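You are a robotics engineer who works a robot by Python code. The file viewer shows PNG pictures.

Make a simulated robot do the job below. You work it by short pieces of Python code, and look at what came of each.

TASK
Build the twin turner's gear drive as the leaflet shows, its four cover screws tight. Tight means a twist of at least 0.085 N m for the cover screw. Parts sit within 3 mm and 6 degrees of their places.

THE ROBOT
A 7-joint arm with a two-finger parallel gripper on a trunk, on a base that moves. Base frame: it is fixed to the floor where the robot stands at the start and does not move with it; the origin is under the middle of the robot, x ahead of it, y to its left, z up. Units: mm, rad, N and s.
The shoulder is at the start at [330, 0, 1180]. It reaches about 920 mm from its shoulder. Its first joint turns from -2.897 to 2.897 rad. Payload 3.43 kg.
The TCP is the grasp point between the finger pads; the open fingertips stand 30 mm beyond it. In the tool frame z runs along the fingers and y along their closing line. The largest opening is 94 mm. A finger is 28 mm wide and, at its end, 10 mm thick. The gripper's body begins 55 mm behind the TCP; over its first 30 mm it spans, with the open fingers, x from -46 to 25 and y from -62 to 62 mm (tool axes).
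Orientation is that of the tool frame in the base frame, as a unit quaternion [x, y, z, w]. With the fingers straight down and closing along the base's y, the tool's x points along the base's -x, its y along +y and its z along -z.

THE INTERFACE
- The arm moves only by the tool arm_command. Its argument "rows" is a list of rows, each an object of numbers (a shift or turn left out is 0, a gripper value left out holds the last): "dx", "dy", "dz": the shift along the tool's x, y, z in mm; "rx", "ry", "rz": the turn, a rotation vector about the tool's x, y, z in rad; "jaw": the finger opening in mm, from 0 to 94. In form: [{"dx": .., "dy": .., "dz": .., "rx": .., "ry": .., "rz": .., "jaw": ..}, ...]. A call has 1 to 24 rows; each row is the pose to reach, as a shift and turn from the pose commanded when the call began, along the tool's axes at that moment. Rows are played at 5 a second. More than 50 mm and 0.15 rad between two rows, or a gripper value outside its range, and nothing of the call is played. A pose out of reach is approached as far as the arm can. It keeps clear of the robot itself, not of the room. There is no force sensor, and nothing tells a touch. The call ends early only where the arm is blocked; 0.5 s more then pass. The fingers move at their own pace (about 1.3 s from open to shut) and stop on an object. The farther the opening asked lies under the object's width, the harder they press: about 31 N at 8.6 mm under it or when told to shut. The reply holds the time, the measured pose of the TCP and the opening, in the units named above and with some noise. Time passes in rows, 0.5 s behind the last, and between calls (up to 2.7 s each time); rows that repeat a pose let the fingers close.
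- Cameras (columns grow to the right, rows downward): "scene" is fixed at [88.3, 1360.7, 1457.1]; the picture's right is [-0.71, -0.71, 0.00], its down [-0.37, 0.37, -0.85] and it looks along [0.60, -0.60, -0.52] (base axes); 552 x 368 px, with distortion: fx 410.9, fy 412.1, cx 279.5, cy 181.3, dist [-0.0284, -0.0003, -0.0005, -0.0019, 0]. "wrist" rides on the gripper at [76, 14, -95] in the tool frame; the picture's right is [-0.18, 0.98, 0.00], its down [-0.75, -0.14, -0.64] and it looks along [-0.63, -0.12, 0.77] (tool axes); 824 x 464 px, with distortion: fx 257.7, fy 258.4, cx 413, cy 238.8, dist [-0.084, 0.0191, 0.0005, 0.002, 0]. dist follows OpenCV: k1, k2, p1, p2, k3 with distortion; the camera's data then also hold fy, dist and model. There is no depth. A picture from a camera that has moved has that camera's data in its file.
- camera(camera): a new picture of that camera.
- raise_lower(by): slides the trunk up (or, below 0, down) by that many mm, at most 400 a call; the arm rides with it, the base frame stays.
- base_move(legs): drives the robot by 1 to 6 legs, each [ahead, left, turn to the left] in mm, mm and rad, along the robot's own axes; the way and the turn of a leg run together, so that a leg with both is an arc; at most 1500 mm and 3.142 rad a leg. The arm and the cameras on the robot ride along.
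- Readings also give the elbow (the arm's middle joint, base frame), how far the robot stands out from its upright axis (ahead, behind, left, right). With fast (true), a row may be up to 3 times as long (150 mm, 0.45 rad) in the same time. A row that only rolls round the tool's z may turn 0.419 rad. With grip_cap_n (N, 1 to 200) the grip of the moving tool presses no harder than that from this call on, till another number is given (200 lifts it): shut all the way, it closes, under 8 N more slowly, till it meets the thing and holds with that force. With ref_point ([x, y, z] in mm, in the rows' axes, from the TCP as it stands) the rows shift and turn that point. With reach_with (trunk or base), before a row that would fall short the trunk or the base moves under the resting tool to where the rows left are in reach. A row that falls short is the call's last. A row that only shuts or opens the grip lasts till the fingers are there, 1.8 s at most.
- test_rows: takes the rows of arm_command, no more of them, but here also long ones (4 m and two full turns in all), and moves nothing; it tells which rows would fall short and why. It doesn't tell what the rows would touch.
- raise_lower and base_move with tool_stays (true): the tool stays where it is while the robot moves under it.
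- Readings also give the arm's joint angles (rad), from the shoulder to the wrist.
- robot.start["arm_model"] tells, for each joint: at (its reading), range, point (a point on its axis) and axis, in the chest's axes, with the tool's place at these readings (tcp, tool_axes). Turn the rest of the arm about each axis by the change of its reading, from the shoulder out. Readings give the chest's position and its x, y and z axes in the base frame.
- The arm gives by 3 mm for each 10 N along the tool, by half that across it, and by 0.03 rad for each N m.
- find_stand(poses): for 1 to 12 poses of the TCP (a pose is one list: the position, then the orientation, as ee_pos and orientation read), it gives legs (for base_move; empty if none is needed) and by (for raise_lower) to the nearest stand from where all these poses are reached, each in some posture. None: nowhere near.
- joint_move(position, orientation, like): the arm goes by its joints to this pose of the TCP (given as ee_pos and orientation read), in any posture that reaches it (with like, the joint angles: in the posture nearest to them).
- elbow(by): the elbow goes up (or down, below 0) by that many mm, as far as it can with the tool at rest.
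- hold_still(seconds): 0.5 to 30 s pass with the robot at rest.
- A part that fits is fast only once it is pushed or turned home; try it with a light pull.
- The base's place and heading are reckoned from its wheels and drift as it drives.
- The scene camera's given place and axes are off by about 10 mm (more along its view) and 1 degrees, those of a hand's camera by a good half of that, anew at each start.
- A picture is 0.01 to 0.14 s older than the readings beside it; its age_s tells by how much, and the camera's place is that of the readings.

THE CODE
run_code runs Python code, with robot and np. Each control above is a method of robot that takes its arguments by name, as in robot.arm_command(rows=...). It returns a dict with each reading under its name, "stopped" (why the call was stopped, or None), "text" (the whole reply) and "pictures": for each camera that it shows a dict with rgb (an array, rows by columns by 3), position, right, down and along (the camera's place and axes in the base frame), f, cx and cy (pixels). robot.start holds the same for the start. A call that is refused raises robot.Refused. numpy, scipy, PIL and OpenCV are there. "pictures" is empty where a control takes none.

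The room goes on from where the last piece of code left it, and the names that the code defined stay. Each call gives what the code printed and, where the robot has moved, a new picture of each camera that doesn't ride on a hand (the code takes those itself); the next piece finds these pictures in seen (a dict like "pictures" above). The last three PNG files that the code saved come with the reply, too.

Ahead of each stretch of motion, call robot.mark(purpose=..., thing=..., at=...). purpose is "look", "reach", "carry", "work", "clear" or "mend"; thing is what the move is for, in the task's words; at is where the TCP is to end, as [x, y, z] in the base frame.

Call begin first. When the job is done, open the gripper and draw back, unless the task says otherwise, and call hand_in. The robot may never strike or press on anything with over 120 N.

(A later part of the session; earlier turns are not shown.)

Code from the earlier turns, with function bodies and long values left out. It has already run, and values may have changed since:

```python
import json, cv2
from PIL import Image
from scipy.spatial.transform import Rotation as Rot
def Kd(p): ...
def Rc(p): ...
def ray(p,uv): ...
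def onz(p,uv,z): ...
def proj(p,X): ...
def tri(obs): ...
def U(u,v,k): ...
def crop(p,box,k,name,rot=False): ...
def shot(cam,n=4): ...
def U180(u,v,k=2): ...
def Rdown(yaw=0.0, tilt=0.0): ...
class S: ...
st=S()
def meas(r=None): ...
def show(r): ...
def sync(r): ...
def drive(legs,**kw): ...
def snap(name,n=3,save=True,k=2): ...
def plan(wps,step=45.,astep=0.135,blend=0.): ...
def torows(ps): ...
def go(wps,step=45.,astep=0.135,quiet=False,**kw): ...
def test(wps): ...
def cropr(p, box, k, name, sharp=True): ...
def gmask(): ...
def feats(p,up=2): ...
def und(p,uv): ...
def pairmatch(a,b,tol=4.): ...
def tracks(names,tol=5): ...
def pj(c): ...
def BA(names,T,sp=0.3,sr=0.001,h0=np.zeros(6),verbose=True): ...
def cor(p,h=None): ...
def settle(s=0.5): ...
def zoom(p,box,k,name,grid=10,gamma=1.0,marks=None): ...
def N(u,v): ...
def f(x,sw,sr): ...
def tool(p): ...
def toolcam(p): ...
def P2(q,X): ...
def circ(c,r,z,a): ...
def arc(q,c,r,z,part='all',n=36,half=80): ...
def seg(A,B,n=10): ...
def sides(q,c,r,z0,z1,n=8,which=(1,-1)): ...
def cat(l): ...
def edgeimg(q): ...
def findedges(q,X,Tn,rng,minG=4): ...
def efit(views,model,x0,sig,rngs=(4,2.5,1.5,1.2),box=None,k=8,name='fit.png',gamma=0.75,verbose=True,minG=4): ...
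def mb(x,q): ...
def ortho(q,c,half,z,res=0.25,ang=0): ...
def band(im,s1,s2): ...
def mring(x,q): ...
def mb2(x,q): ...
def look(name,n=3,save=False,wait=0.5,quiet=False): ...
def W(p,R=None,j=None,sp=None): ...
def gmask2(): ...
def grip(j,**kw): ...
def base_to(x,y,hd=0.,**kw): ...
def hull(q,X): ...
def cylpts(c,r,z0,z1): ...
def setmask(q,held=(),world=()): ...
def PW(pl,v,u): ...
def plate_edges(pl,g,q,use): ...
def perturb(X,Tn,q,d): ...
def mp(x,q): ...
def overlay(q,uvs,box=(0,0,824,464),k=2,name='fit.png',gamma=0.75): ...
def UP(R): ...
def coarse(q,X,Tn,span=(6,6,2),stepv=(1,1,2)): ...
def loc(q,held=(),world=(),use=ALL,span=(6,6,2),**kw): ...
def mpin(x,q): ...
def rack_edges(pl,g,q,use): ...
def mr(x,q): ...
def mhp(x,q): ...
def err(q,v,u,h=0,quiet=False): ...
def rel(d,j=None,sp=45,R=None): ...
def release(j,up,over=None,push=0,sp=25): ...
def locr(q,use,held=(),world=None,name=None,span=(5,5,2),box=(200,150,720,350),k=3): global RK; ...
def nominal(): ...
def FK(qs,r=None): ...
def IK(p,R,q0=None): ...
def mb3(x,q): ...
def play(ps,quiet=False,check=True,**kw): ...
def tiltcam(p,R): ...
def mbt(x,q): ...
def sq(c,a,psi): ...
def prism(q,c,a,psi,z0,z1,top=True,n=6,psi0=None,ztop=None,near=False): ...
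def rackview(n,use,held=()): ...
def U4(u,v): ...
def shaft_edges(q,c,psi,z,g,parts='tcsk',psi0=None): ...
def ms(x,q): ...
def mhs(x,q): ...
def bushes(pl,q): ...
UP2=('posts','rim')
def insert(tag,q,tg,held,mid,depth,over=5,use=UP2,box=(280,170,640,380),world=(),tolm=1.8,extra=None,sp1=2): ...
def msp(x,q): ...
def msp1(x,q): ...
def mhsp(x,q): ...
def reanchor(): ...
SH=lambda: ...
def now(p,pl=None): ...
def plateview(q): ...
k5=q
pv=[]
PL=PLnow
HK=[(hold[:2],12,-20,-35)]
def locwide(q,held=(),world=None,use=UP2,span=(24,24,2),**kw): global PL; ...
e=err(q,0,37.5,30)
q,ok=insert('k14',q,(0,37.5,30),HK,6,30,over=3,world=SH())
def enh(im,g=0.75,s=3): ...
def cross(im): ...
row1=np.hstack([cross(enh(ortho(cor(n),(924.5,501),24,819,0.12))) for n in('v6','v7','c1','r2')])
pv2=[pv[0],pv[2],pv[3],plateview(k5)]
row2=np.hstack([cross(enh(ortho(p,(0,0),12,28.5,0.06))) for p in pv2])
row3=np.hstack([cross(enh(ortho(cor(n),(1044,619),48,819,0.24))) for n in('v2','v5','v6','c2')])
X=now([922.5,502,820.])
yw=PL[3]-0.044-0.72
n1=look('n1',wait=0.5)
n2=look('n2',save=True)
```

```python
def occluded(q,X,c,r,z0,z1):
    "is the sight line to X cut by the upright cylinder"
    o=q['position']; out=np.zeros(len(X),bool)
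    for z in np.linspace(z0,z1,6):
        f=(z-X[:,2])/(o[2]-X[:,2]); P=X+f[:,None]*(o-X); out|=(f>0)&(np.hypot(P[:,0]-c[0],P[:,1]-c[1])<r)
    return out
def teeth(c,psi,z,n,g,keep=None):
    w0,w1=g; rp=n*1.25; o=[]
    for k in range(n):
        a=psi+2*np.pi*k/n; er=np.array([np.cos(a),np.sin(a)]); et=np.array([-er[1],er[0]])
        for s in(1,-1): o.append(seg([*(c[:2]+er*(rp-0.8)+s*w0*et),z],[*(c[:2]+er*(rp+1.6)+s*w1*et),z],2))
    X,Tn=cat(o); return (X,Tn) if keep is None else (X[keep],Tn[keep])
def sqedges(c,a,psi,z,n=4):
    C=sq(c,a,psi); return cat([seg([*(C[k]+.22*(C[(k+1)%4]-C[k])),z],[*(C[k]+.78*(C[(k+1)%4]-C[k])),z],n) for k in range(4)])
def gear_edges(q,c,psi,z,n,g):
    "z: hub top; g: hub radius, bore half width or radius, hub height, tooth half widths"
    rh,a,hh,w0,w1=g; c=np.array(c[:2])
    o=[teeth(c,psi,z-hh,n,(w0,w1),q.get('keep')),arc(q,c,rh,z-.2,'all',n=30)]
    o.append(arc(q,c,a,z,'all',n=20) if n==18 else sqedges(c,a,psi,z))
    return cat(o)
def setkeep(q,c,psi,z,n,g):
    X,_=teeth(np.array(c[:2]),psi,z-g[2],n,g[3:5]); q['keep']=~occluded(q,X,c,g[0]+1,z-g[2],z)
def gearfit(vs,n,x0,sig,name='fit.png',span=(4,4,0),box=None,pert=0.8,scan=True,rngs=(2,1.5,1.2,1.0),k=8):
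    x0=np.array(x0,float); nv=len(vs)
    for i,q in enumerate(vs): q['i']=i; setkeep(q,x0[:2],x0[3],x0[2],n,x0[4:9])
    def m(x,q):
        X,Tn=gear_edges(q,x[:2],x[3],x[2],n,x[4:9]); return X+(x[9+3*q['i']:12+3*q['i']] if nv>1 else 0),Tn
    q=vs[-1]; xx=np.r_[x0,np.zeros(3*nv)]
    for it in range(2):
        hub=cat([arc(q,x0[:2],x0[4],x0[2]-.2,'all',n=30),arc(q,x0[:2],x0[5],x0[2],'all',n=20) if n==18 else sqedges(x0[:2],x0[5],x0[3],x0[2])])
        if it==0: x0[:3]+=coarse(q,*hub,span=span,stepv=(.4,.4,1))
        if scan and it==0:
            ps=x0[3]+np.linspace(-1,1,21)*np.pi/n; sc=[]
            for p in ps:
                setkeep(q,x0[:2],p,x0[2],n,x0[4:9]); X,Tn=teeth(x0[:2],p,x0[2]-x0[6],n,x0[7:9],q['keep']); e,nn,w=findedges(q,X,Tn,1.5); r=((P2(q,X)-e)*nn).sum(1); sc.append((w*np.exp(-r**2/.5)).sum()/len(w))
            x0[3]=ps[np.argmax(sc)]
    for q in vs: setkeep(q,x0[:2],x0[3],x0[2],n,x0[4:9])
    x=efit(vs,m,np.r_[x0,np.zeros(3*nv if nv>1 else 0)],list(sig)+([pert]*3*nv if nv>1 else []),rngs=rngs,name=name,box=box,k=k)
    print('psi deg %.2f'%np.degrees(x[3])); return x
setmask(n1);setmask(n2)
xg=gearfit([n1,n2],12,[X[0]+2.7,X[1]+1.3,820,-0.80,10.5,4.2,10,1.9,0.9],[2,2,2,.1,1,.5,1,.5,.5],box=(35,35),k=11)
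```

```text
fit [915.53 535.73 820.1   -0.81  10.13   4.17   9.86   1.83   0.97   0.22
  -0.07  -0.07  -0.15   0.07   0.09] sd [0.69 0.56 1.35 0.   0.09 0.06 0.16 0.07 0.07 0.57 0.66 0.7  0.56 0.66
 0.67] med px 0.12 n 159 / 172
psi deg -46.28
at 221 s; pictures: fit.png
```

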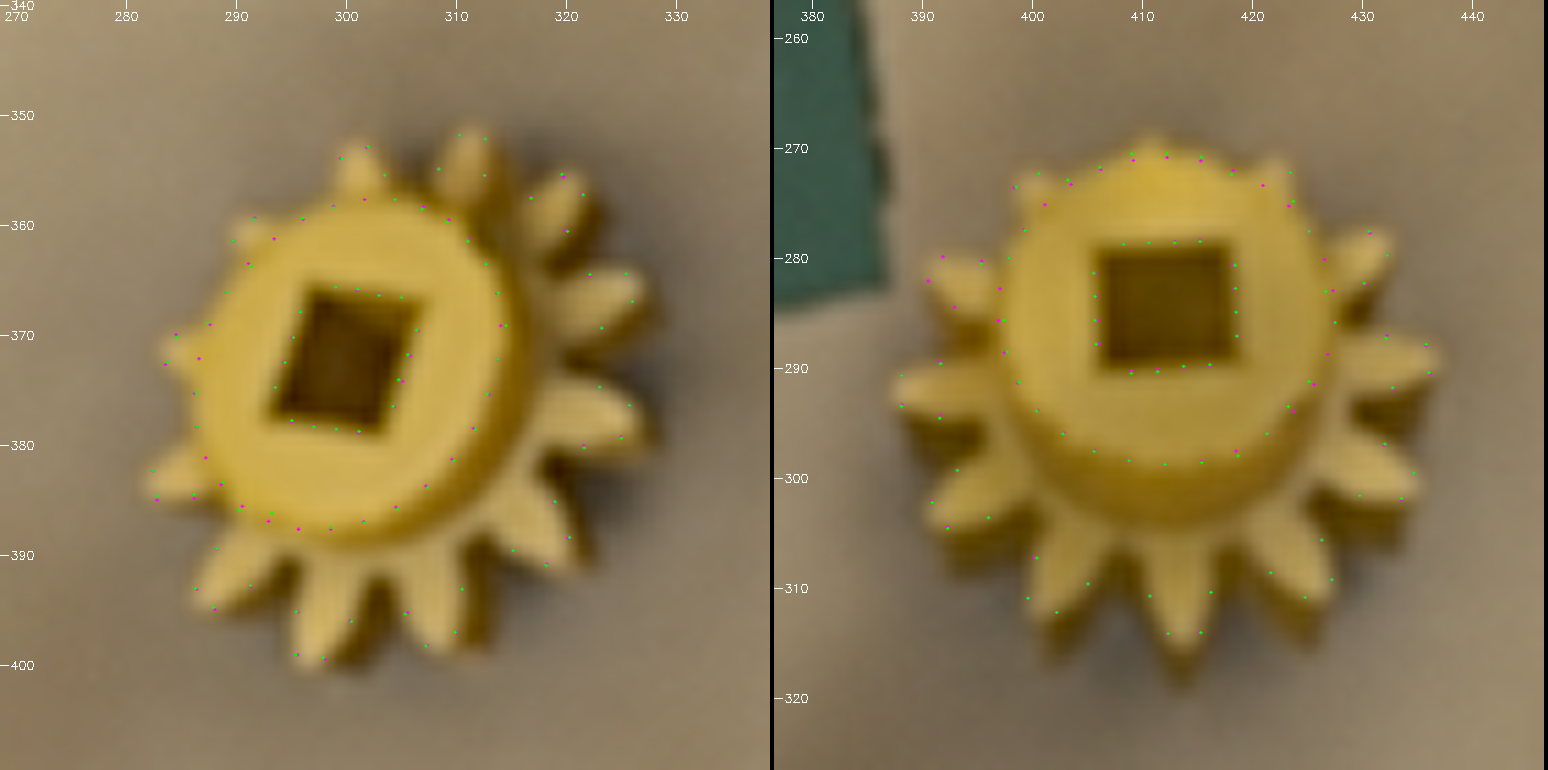

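```python
GP=xg[4:9].copy(); d=xg[:3]+xg[12:15]+[0,0,22]-st.tp
go([rel([d[0],d[1],-22],sp=14,R=st.oR.inv()*Rdown(xg[3])),rel(d,sp=8),rel(d,8)],quiet=True)
q=look('n3',wait=0); zg=st.tp[2]
robot.mark(purpose='carry',thing='pinion',at=[848,-446,912])
go([rel([0,0,40],sp=20),([890,300,985],Rdown(-0.2))],quiet=True); q=look('n4',wait=0)
def handfit(name,n,g,z0,sz=0.9,psi0=0.,**kw):
    t=toolcam(name); qq=setmask(cor(name)); t['mask']=qq['mask']
    return gearfit([t],n,[0,-0.15,z0,psi0,*g],[2,.15,sz,.1,.03,.1,.1,.1,.1],span=(3,0,0),**kw)
xh=handfit('n4',12,GP,820.3-zg,box=(45,40),k=11)
```

```text
n3 tool [914.48 536.16 842.98] off [-1.4  -1.29 -0.48] [-1.85  1.23 -0.09] yaw/tilt [  -1.9    -4.77 -810.24] jaw 19.3
n4 tool [885.63 296.81 984.63] off [-4.37 -3.19 -0.37] [1.   6.16 0.49] yaw/tilt [   0.38    6.23 -199.51] jaw 19.6
fit [  0.7   -0.13 -22.44  -0.27  10.13   4.18   9.84   1.81   0.99] sd [0.45 0.14 0.64 0.01 0.03 0.09 0.1  0.09 0.09] med px 0.25 n 20 / 80
psi deg -15.58
at 225 s; pictures: scene, fit.png
```

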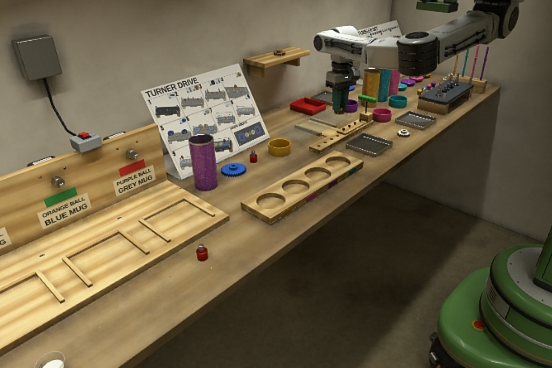

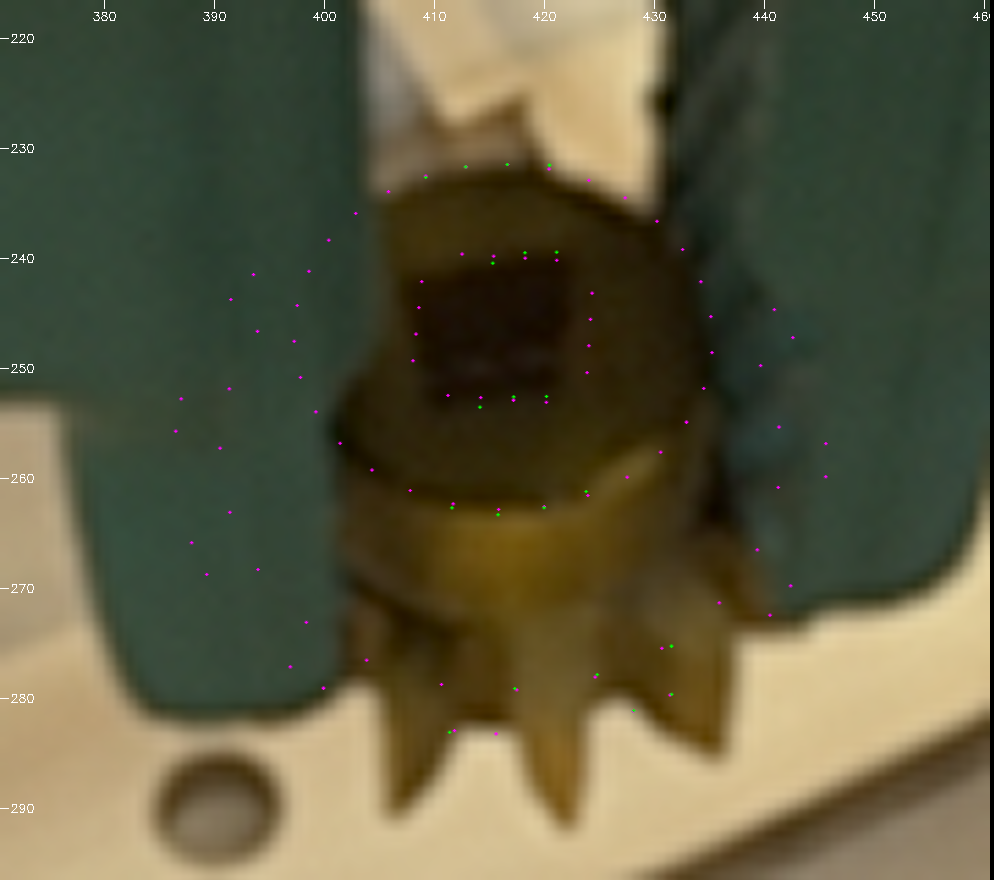

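```python
t=toolcam('n4')
def tips(t,uvs,c,z):
    for uv in uvs:
        P=onz(t,N(*uv),z)-np.r_[c[:2],z]; print(uv,'r %.2f ang %.2f'%(np.hypot(P[0],P[1]),np.degrees(np.arctan2(-P[1],-P[0]))))
tips(t,[(406.7,291.2),(422.2,291.8),(435.8,285.6)],xh,xh[2]-20)
xh=efit([t],lambda x,q:cat([arc(q,x[:2],10.13,x[2]-.2,'far',half=50,n=30),arc(q,x[:2],10.13,x[2]-.2,'near',half=50,n=30),sqedges(x[:2],4.17,x[3],x[2],5)]),[0.5,-0.15,-22.5,0],[2,.12,.8,.05],rngs=(2,1.5,1.2),box=(30,30),k=12,minG=1.5,gamma=.5); print(np.degrees(xh[3]))
```

```text
(406.7, 291.2) r 17.12 ang -28.42
(422.2, 291.8) r 17.03 ang 0.70
(435.8, 285.6) r 17.10 ang 29.90
fit [  0.46  -0.03 -22.33   0.02] sd [0.32 0.09 0.45 0.04] med px 0.15 n 41 / 50
0.9552759782150115
at 225 s; pictures: fit.png
```

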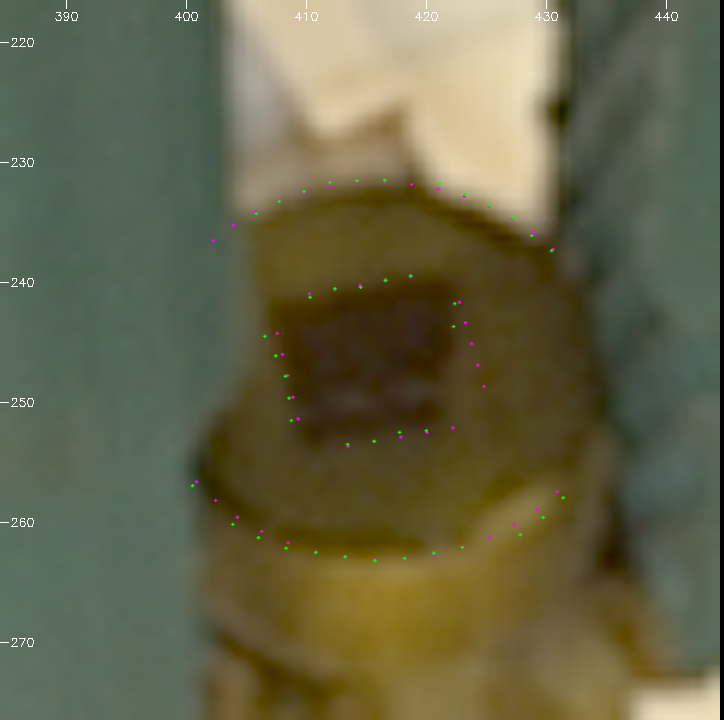

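```python
PLnow=PL.copy(); pv3=[]
for n,pl in(('i3',[822.7,-475.6,862,.045]),('i6',[822,-476,860.5,.045]),('k7b',[833.2,-458.3,860.5,.064]),('k6',[833.7,-457.7,860.5,.066]),('b13',[824,-475,861.3,.046]),('s11b',[824.5,-474.5,862.4,.046])):
    PL=np.array(pl); qq=cor(n); loc(qq,use=UP2,span=(2,2,0)); pv3.append(plateview(qq))
PL=PLnow
Image.fromarray(np.vstack([np.hstack([enh(ortho(p,(0,0),11,z,0.08),0.8,6) for p in pv3]) for z in(28,10)])).save('a.png')
def mm(x,q):
    c=x[:2]; C=sq(c,x[3],x[4]); C0=sq([0,0],4,0); o=[prism(q,c,x[3],x[4],20,26,ztop=x[2]-.7,psi0=0)]
    for k in range(4):
        m=(C0[k]+C0[(k+1)%4])/2
        if m@(q['position'][:2]-m)>100: A,B=C[k],C[(k+1)%4]; o.append(seg([*(A+.15*(B-A)),x[5]],[*(A+.85*(B-A)),x[5]],8))
    return cat(o)
for p in pv3:
    x=efit([p],mm,[0,0,29,3.9,0,10],[.3,.3,1,.3,.1,.7],rngs=(1.5,1.2,1),name=None,verbose=False); print(x[:4],x[5],'deg %.1f'%np.degrees(x[4]))
```

```text
plate [ 822.68 -475.9   862.35] yaw 0.0452 tilt [-5.25  0.33] n 154 / 202 med 0.17
plate [ 822.05 -476.14  860.47] yaw 0.0455 tilt [-3.97 -1.86] n 128 / 202 med 0.30
plate [ 833.18 -458.26  860.5 ] yaw 0.0639 tilt [-3.98  2.96] n 111 / 202 med 0.17
plate [ 833.74 -457.6   860.56] yaw 0.0663 tilt [-4.67  2.39] n 137 / 202 med 0.17
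plate [ 824.22 -474.89  861.35] yaw 0.0467 tilt [-4.26 -0.82] n 142 / 202 med 0.17
plate [ 824.53 -474.52  862.44] yaw 0.0456 tilt [-4.41  3.47] n 146 / 202 med 0.20
[ 0.24  0.46 28.64  3.96] 9.819185538805705 deg -0.1
[ 0.04  0.17 29.3   3.95] 10.172419135466116 deg -0.8
[ 0.09  0.14 29.4   3.91] 10.301629354764552 deg -1.1
[-0.04 -0.01 27.67  3.9 ] 10.458218634719573 deg 0.7
[ 0.05  0.37 28.83  3.8 ] 9.921079435557617 deg -0.4
[ 0.06  0.08 28.93  3.88] 9.82761108151969 deg 0.2
at 225 s; pictures: a.png
```

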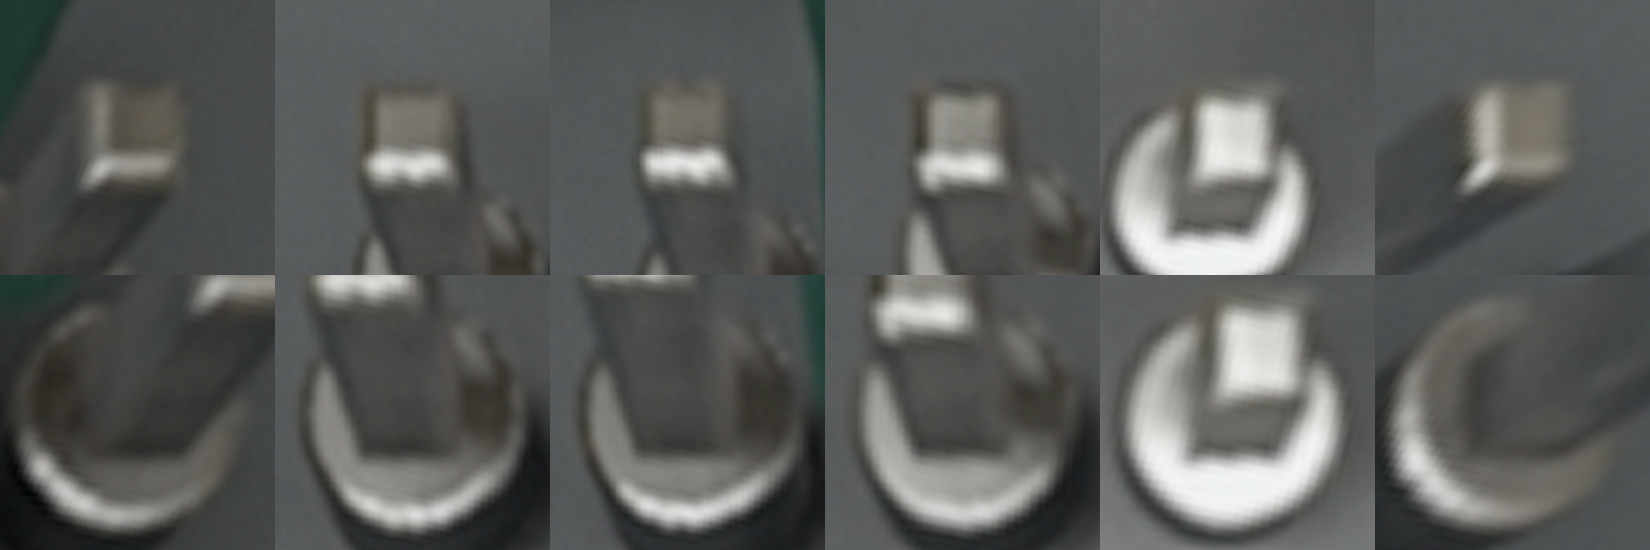

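```python
hold=np.array([0.55,-0.13,-42.4]); HG=[(hold[:2],18.5,-21,-43)]; hpsi=np.radians(0.7)
def yawerr(q,target=0.):
    "turn of the held part against the plate, less the wanted turn"
    a=UP(st.tR).apply([1,0,0]); b=q['at'](1,0,0)-q['at'](0,0,0); e=np.arctan2(a[1],a[0])+hpsi-np.arctan2(b[1],b[0])-target
    print('yaw error deg %.2f'%np.degrees(e)); return e
def turn(a): return Rot.from_euler('z',a)*st.R
st.op=np.array([-2.4,-1.5,-1.5]); st.oR=Rot.from_rotvec([-0.003,0,0]); Rp=Rdown(PL[3]-hpsi)
tgt=np.r_[PW(PL,0,0),PL[2]+29+6]-UP(Rp).apply(hold)
go([([880,100,990],Rp),([880,-100,990],None),([858,-400,990],None),W(tgt+[0,0,25],Rp),W(tgt,None,None,12)],quiet=True)
q=look('n5'); at=loc(q,HG,SH(),use=UP2,name='fit.png',box=(280,190,600,340),k=5); e=err(q,0,0,29); ye=yawerr(q)
```

```text
n5 tool [ 846.97 -446.7   938.98] off [-2.62 -1.47 -1.78] [-3.83  0.4   3.46] yaw/tilt [-0.82  0.44 71.64] jaw 19.6
plate [ 848.12 -444.72  861.56] yaw 0.0791 tilt [-4.03 -0.6 ] n 150 / 202 med 0.20
part-target [-0.69 -1.55  5.93]
yaw error deg 0.27
at 230 s; pictures: scene, fit.png
```

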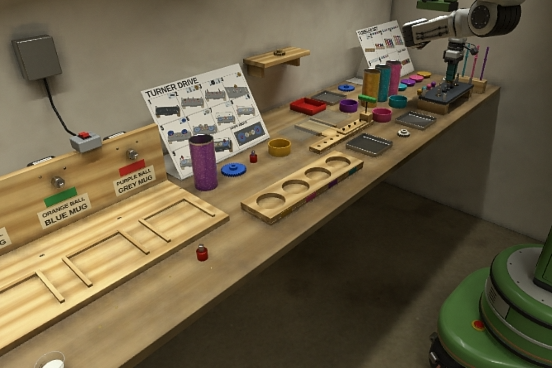

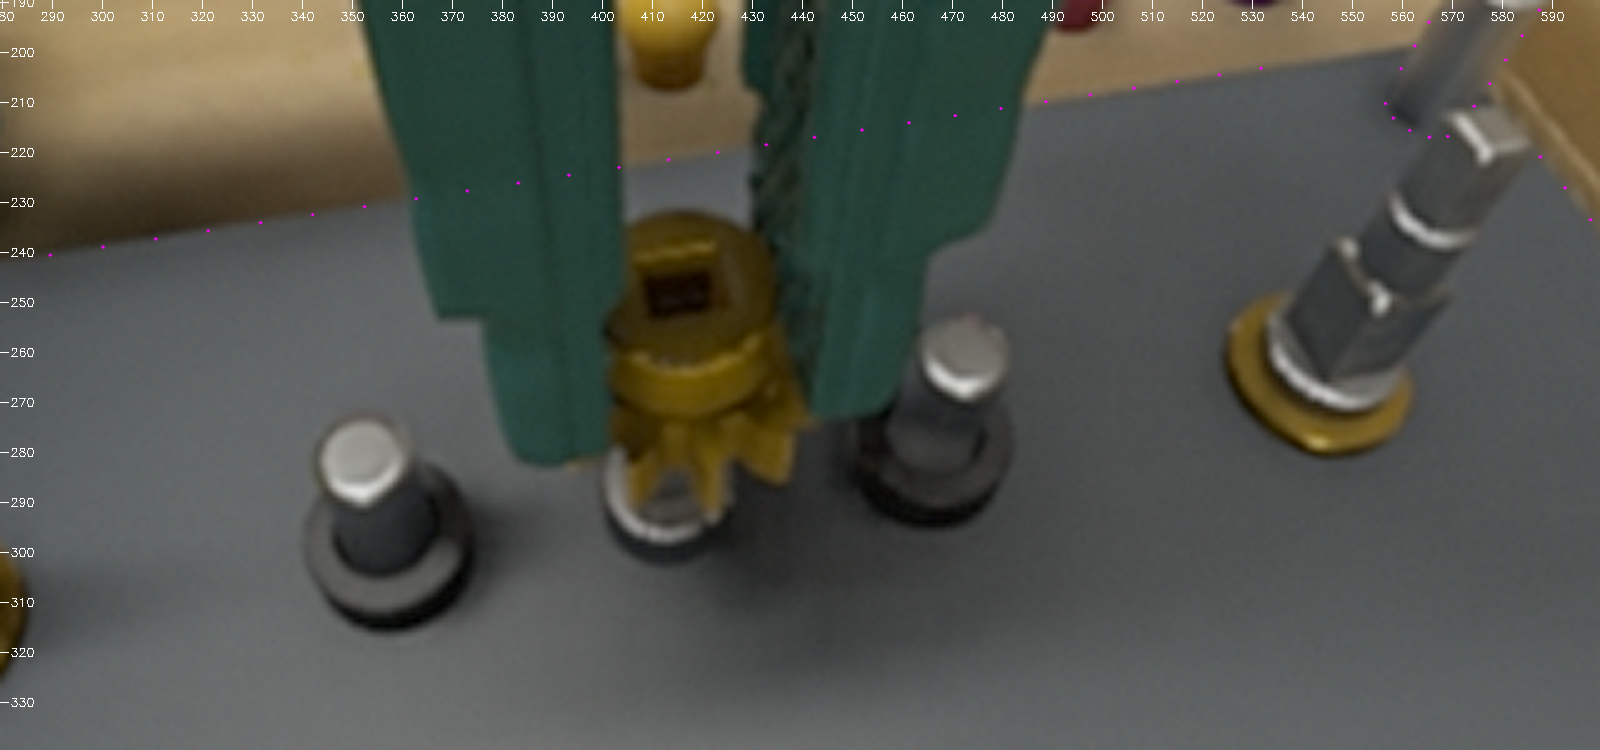

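```python
go([rel(-e+[0,0,3],sp=2,R=turn(-ye))],quiet=True)
q=look('n6'); at=loc(q,HG,SH(),use=UP2,span=(2,2,2)); e=err(q,0,0,29); ye=yawerr(q)
robot.mark(purpose='work',thing='pinion',at=[848,-445,914])
q,ok=insert('n7',q,(0,0,29),HG,5,19,over=5,world=SH(),sp1=1.5)
```

```text
n6 tool [ 848.01 -445.76  937.42] off [-2.27 -2.07 -0.4 ] [-4.35  1.19 -0.93] yaw/tilt [-1.31  1.21 62.49] jaw 19.6
plate [ 848.28 -445.61  862.29] yaw 0.0787 tilt [-4.98  0.11] n 146 / 202 med 0.19
part-target [0.26 0.38 3.67]
yaw error deg -0.23
plate [ 847.64 -446.71  861.49] yaw 0.0791 tilt [-4.11 -2.14] n 145 / 202 med 0.17
part-target [ 0.3  -0.28 -1.94]
NOT IN
at 233 s; pictures: scene, fit.png
```

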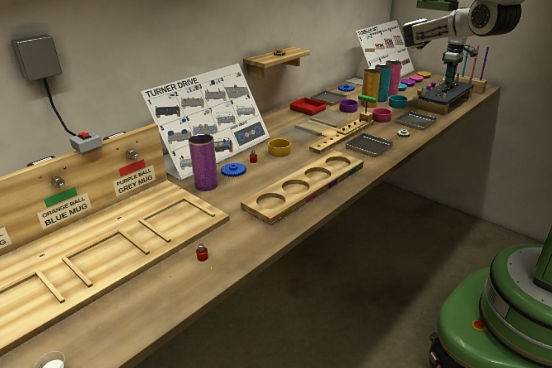

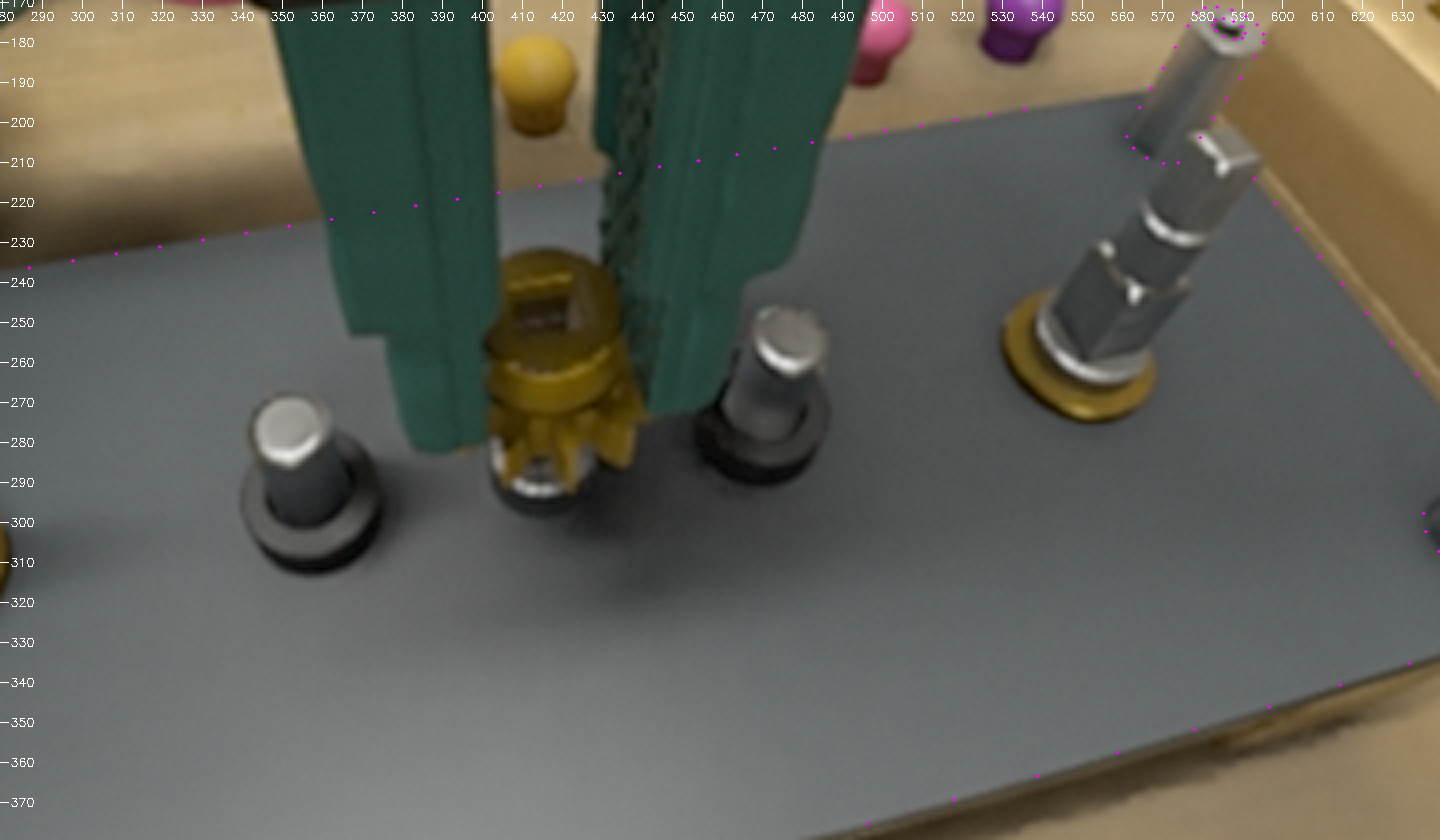

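```python
q=look('n8'); at=loc(q,HG,SH(),use=UP2,span=(2,2,2)); e=err(q,0,0,29); ye=yawerr(q)
Image.fromarray(np.hstack([zoom(n,(390,220,450,305),9,None,gamma=0.6) for n in('n6','n8')])).save('a.png')
```

```text
n8 tool [ 848.13 -446.31  927.47] off [-1.89 -2.24 -1.68] [-0.87 -1.19 -2.05] yaw/tilt [ 2.09 -1.27 61.38] jaw 19.6
plate [ 848.17 -445.8   861.16] yaw 0.0772 tilt [-4.63 -1.94] n 151 / 202 med 0.20
part-target [ 0.32  0.07 -5.29]
yaw error deg -0.21
at 233 s; pictures: scene, a.png
```

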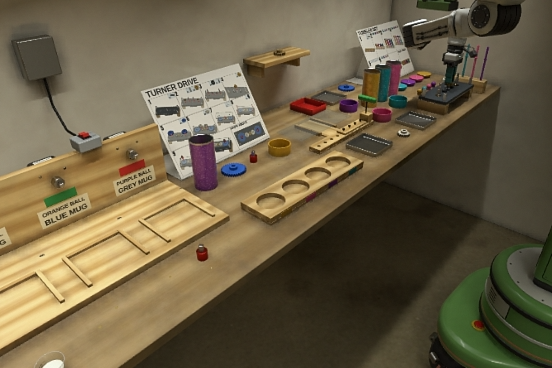

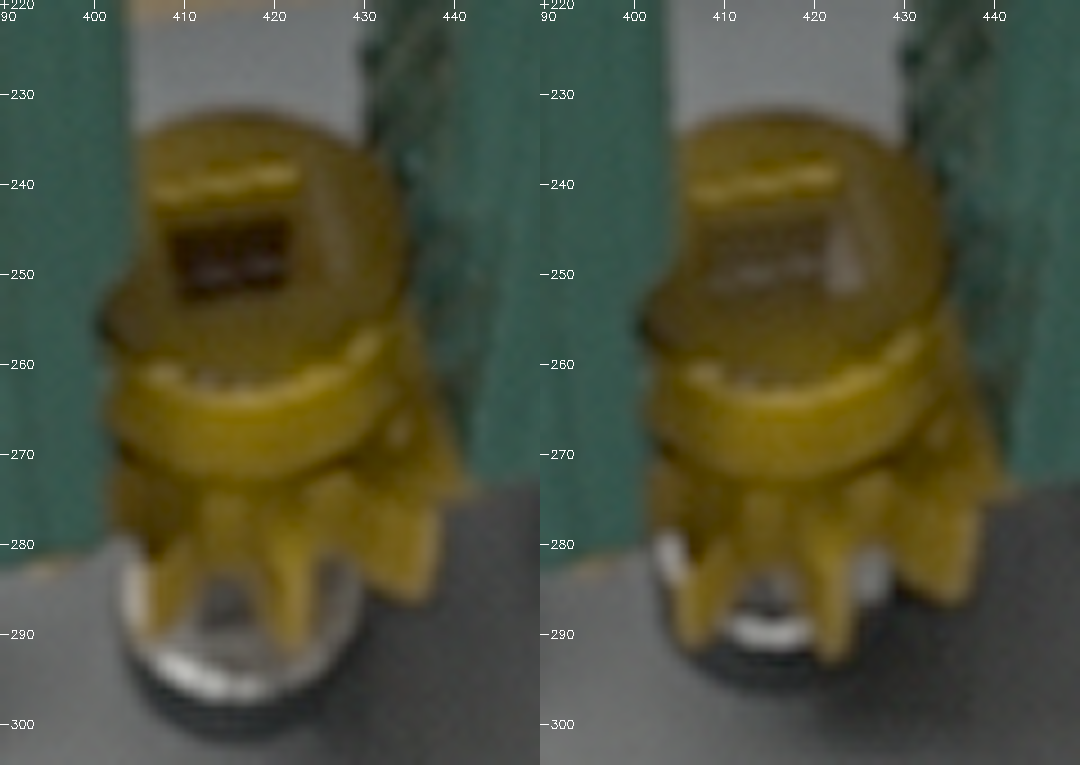

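```python
go([rel([-0.2,0,-24-e[2]],sp=3)],quiet=True)
q=look('n9'); at=loc(q,HG,SH(),use=UP2,span=(2,2,2),name='fit.png',box=(280,170,600,330),k=5); e=err(q,0,0,29); ye=yawerr(q)
```

```text
n9 tool [ 846.64 -445.34  912.69] off [-3.18 -1.27  2.25] [0.73 1.05 0.83] yaw/tilt [ 3.76  0.92 64.25] jaw 19.6
plate [ 847.41 -444.98  860.49] yaw 0.0798 tilt [-2.9  0.6] n 139 / 202 med 0.20
part-target [ -0.19   0.03 -19.19]
yaw error deg -0.19
at 235 s; pictures: scene, fit.png
```

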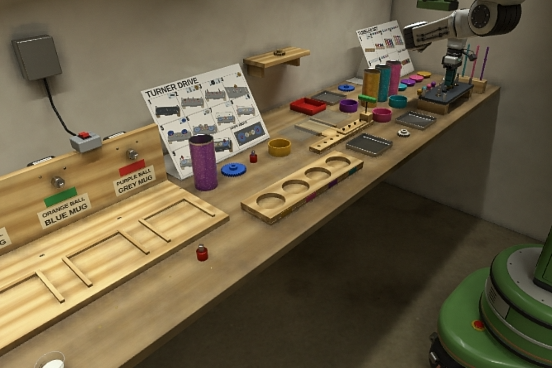

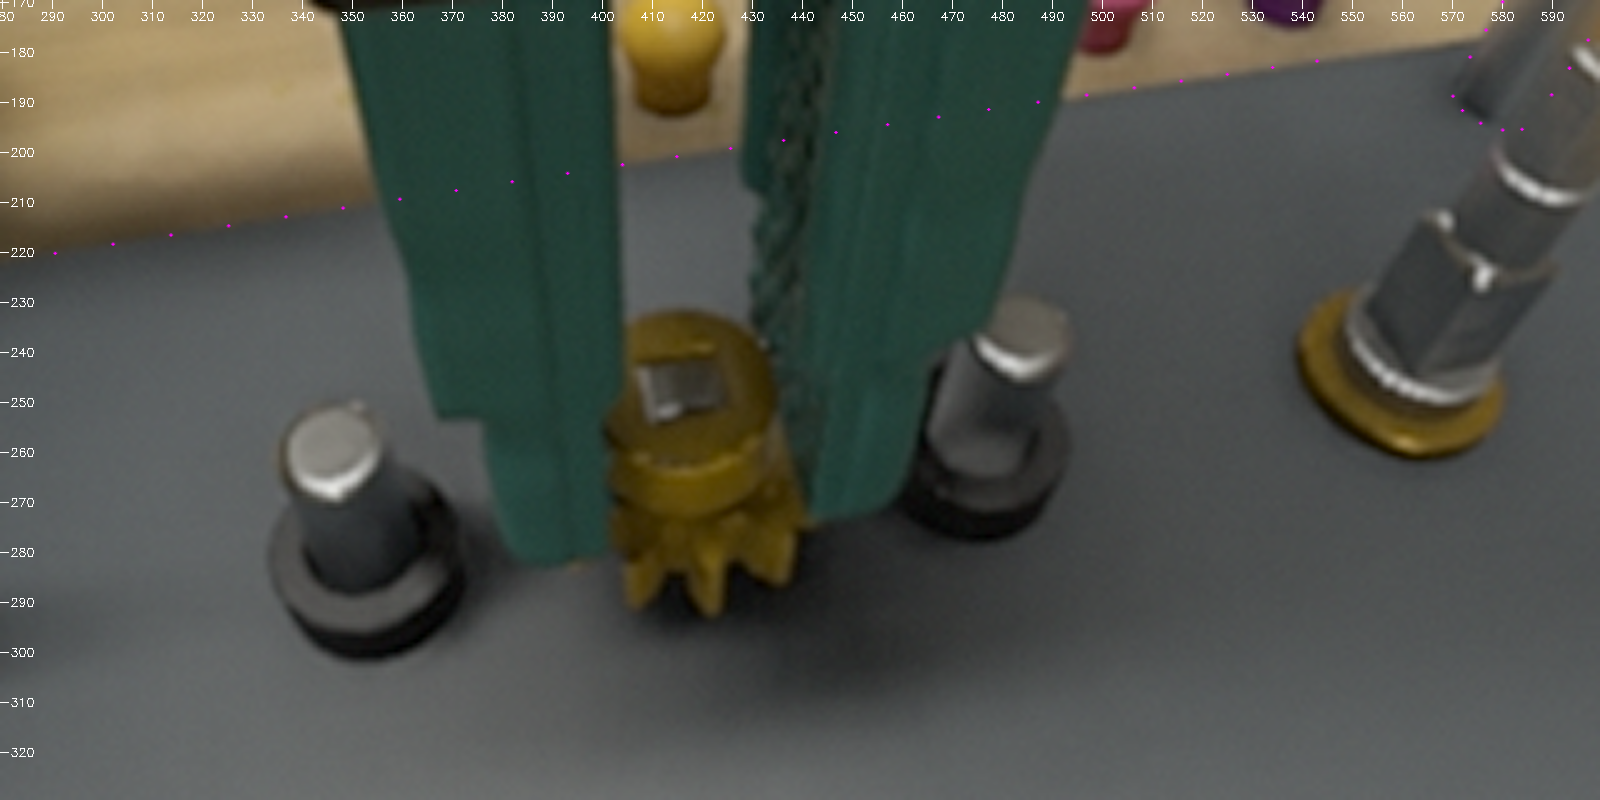

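```python
robot.mark(purpose='clear',thing='pinion',at=[847,-445,985])
go(release(27,65,5),quiet=True)
X=now([1044,620,820.]); B=now([305,160,0]); print(X,B)
robot.mark(purpose='reach',thing='blue gear',at=[X[0],X[1],842])
go([([850,-400,990],None)],quiet=True); q=look('n10',wait=0,quiet=True)
go([([880,-100,990],None,40),([860,200,990],Rdown(0.08))],quiet=True)
st.op=np.array([-3.5,-2,-1]); st.oR=Rot.from_rotvec([-0.001,0.002,0.001]); reanchor()
base_to(B[0],B[1])
go([([X[0]-25,X[1]-100,965],Rdown(0.08))],quiet=True); u1=look('u1',save=True)
```

```text
[1030.3   658.46  820.  ] [307.99 172.68   0.  ]
t 243.2 tcp [956.2 341.2 988.6] err [ 2.94 -1.21 -0.71] rerr(mrad) [ 1.19 -3.9  -5.56] jaw 40.0 stop None
  q [-1.538, 1.4, 1.667, 2.082, -1.375, -1.571, -0.627] elbow [690.0, 537.9, 1201.3] base [313.7, 171.0, 0.005] trunk [-463.0, 147.0]
u1 tool [1006.46  554.84  964.82] off [ 1.16 -3.62 -0.18] [-0.54 -2.74 -9.5 ] yaw/tilt [-0.65 -2.71 70.5 ] jaw 40.0
at 246 s; pictures: scene, u1.png
```

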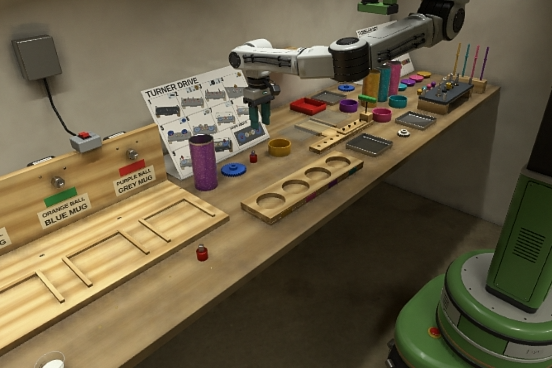

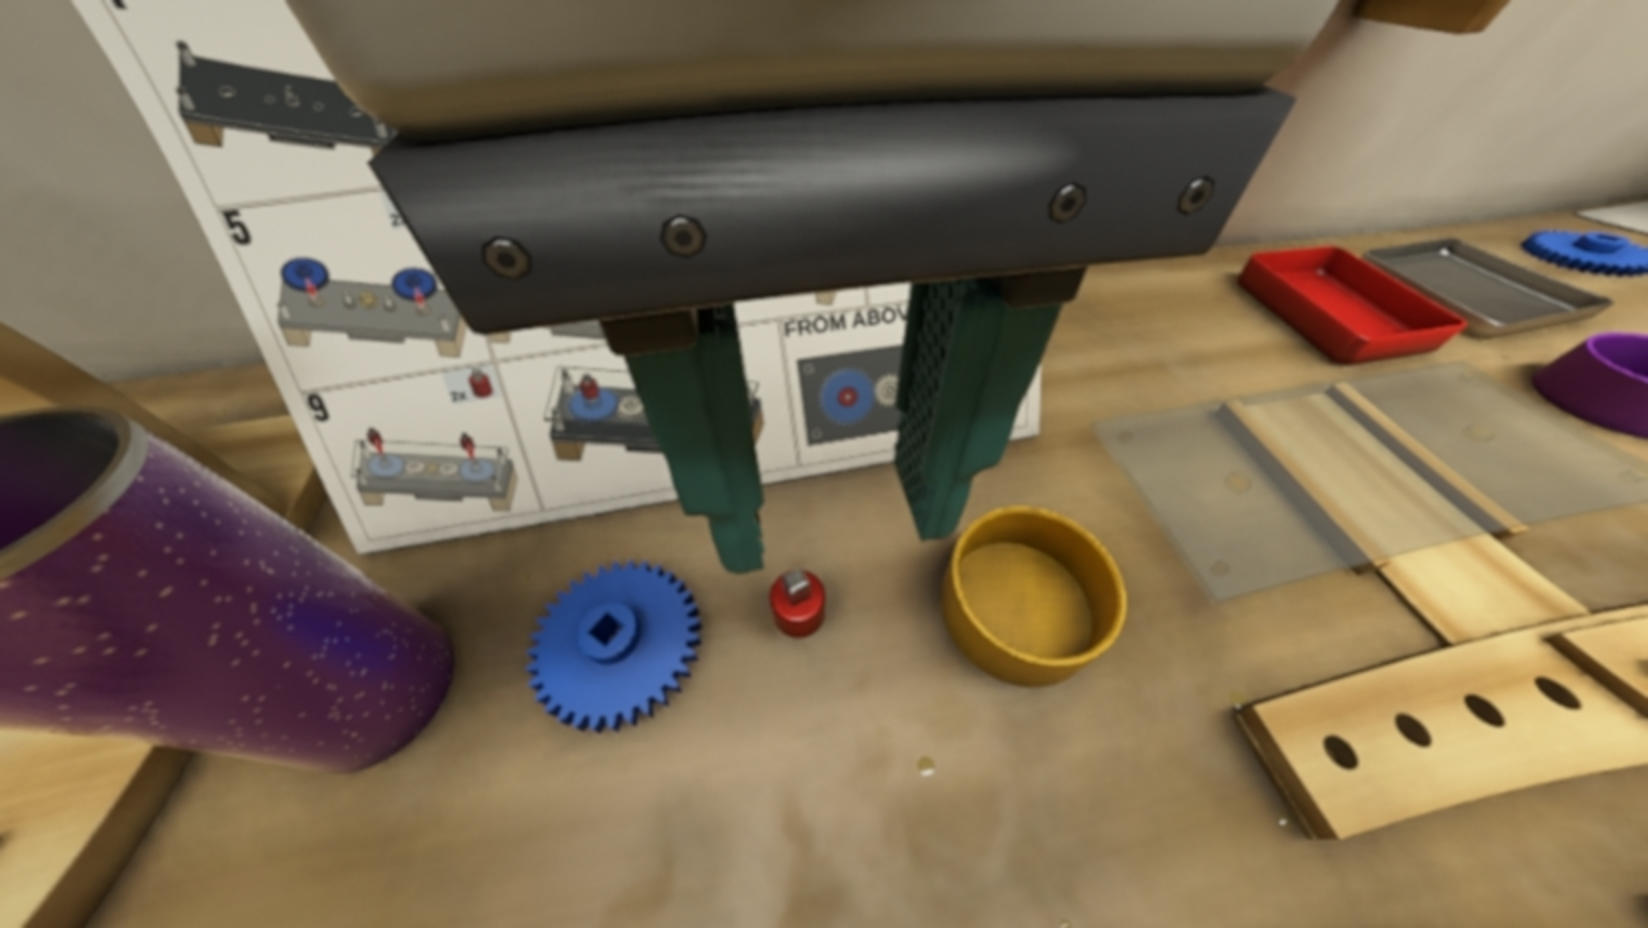

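```python
X=onz(u1,U180(606,628),820); print(X)
print('tube base',[onz(u1,U180(*uv),800.5) for uv in[(454,668),(410,745),(440,625)]],'rim',[onz(u1,U180(*uv),z) for uv in[(148,430),(100,520)] for z in(950,965)])
print('tube top',tri([(cor('v2'),U180(420,607)),(cor('v5'),U180(308,590)),(cor('c1'),U180(440,340))]))
setmask(u1)
xg=gearfit([u1],32,[X[0],X[1],820.3,0.80,13.5,6.2,10,1.9,1.0],[2,2,.7,.1,1,.5,1,.5,.5],box=(55,55),k=9,span=(2,2,0))
```

```text
[1028.02  657.48  820.  ]
tube base [array([1022.37,  739.04,  800.5 ]), array([988.31, 749.03, 800.5 ]), array([1045.72,  753.78,  800.5 ])] rim [array([1047.63,  757.75,  950.  ]), array([1030.62,  730.42,  965.  ]), array([1014.36,  744.87,  950.  ]), array([1002.11,  719.38,  965.  ])]
tube top (array([1019.14,  730.37,  962.96]), [1.6, 2.1, 1.2])
fit [1027.47  657.23  820.29    0.88   13.38    5.88    9.2     1.8     1.18] sd [0.3  0.28 0.68 0.   0.11 0.1  0.24 0.06 0.07] med px 0.13 n 168 / 174
psi deg 50.52
at 246 s; pictures: fit.png
```

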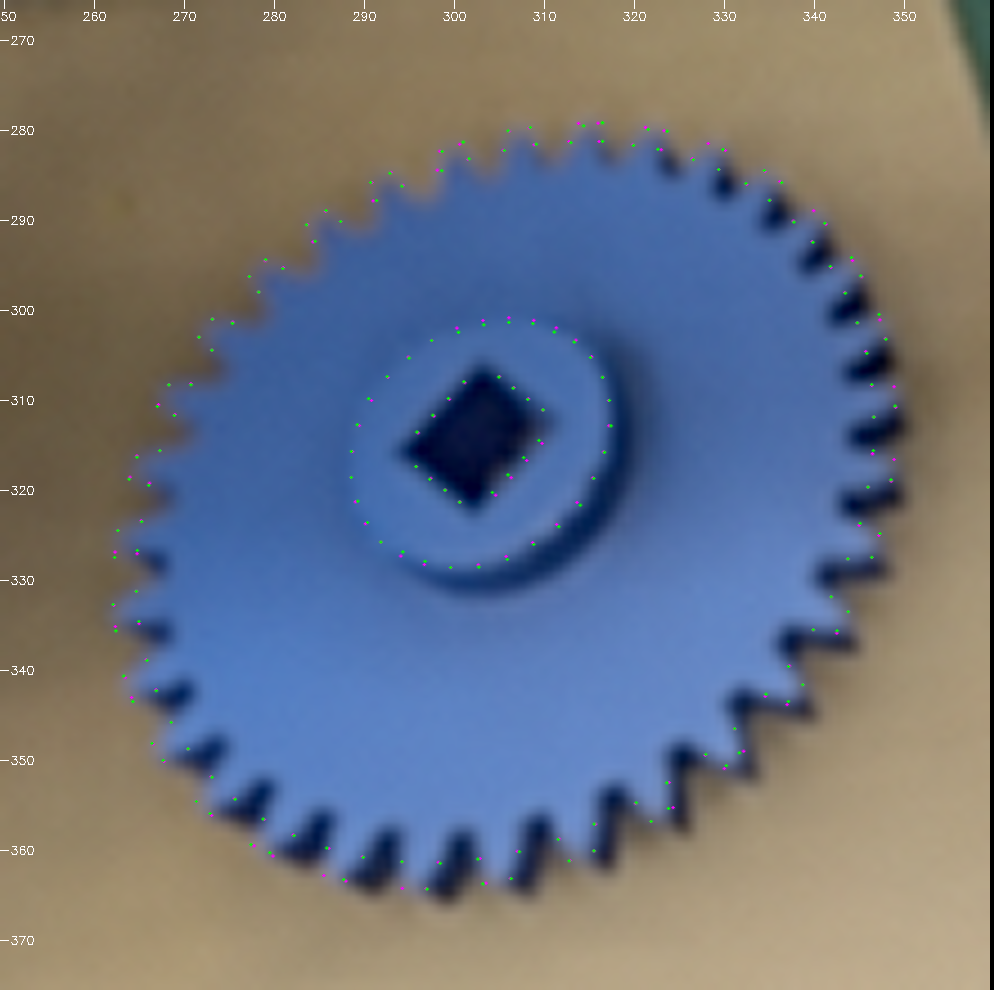

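```python
t=toolcam('u1')
for uv in[(400,130),(290,0),(370,162),(478,333),(1265,85),(1340,0),(1295,97),(1210,250)]:
    o,v=ray(t,U180(*uv)); print(uv,[o+v*(-xx-o[0])/v[0] for xx in(20,25)])
s=shot('scene',4); crop(s,(215,35,305,135),12,'a.png')
```

```text
(400, 130) [array([-20.  ,  45.59,  75.42]), array([-25.  ,  43.08,  76.73])]
(290, 0) [array([-20.  ,  48.16,  84.66]), array([-25.  ,  45.43,  85.15])]
(370, 162) [array([-20.  ,  49.68,  73.08]), array([-25.  ,  46.81,  74.6 ])]
(478, 333) [array([-20.  ,  49.16,  53.03]), array([-25.  ,  46.34,  56.33])]
(1265, 85) [array([-20.  , -45.69,  75.11]), array([-25.  , -40.1 ,  76.45])]
(1340, 0) [array([-20.  , -49.29,  82.54]), array([-25.  , -43.39,  83.22])]
(1295, 97) [array([-20.  , -51.05,  73.81]), array([-25.  , -44.99,  75.26])]
(1210, 250) [array([-20.  , -51.58,  53.92]), array([-25.  , -45.48,  57.14])]
at 246 s; pictures: a.png
```

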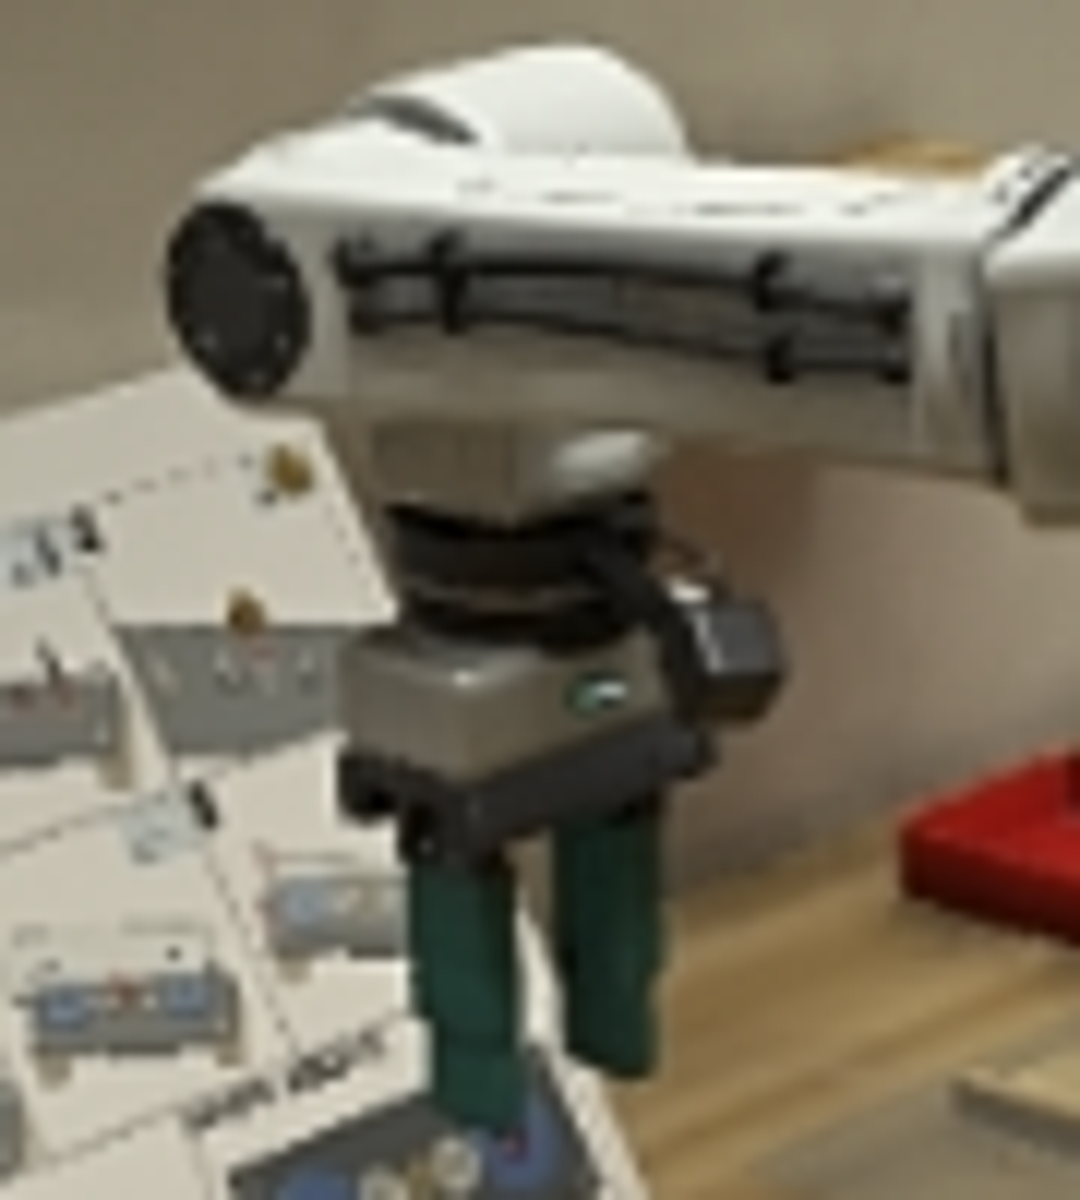

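```python
st.op=np.array([1.5,-2.5,-0.4]); st.oR=Rot.from_rotvec([0,-0.003,-0.0075]); reanchor()
go([([xg[0]-2,xg[1]-8,915],Rdown(0.08)),([xg[0],xg[1],885],None,40,20)],quiet=True); u2=look('u2'); setmask(u2)
xg=gearfit([u1,u2],32,[*xg[:4],13.4,5.9,9.6,1.8,1.15],[2,2,1.5,.1,1,.5,1,.5,.5],box=(70,60),k=9,span=(3,3,0),scan=False)
c=xg[:3]+xg[12:15]; xs_=efit([u2],lambda x,q:sqedges(x[:2],x[2],x[3],c[2],8),[c[0],c[1],5.9,xg[3]],[1,1,.5,.2],rngs=(1.5,1.2),name=None); print('square deg',np.degrees(xs_[3]))
GB=xg[4:9].copy(); d=c+[0,0,22]-st.tp; print(d); assert np.hypot(d[0],d[1])<4
go([rel([d[0],d[1],-22],sp=14),rel(d,sp=8),rel(d,14)],quiet=True)
q=look('u3',wait=0); zg=st.tp[2]; yg=(st.tR*Rdown().inv()).as_rotvec()[2]
```

```text
u2 tool [1027.08  657.86  885.82] off [-0.38  0.63  0.82] [ 1.78 -4.3  -0.3 ] yaw/tilt [ 1.61 -4.37 79.7 ] jaw 40.0
fit [1028.99  659.9   821.      0.88   13.71    6.17    9.81    1.81    0.94
    0.53    0.44    0.34   -0.51   -0.43   -0.14] sd [0.73 0.59 1.12 0.   0.13 0.07 0.19 0.11 0.12 0.57 0.63 0.7  0.57 0.61
 0.65] med px 0.13 n 189 / 348
psi deg 50.48
fit [1028.53  659.51    6.21    0.89] sd [0.06 0.06 0.05 0.02] med px 0.04 n 32 / 32
square deg 50.870441111302426
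[  1.4    1.6  -42.95]
u3 tool [1029.7   659.49  841.88] off [ 0.83  0.65 -0.17] [-1.12 -3.5  -1.57] yaw/tilt [-1.26 -3.45 78.43] jaw 27.0
at 250 s; pictures: scene, fit.png
```

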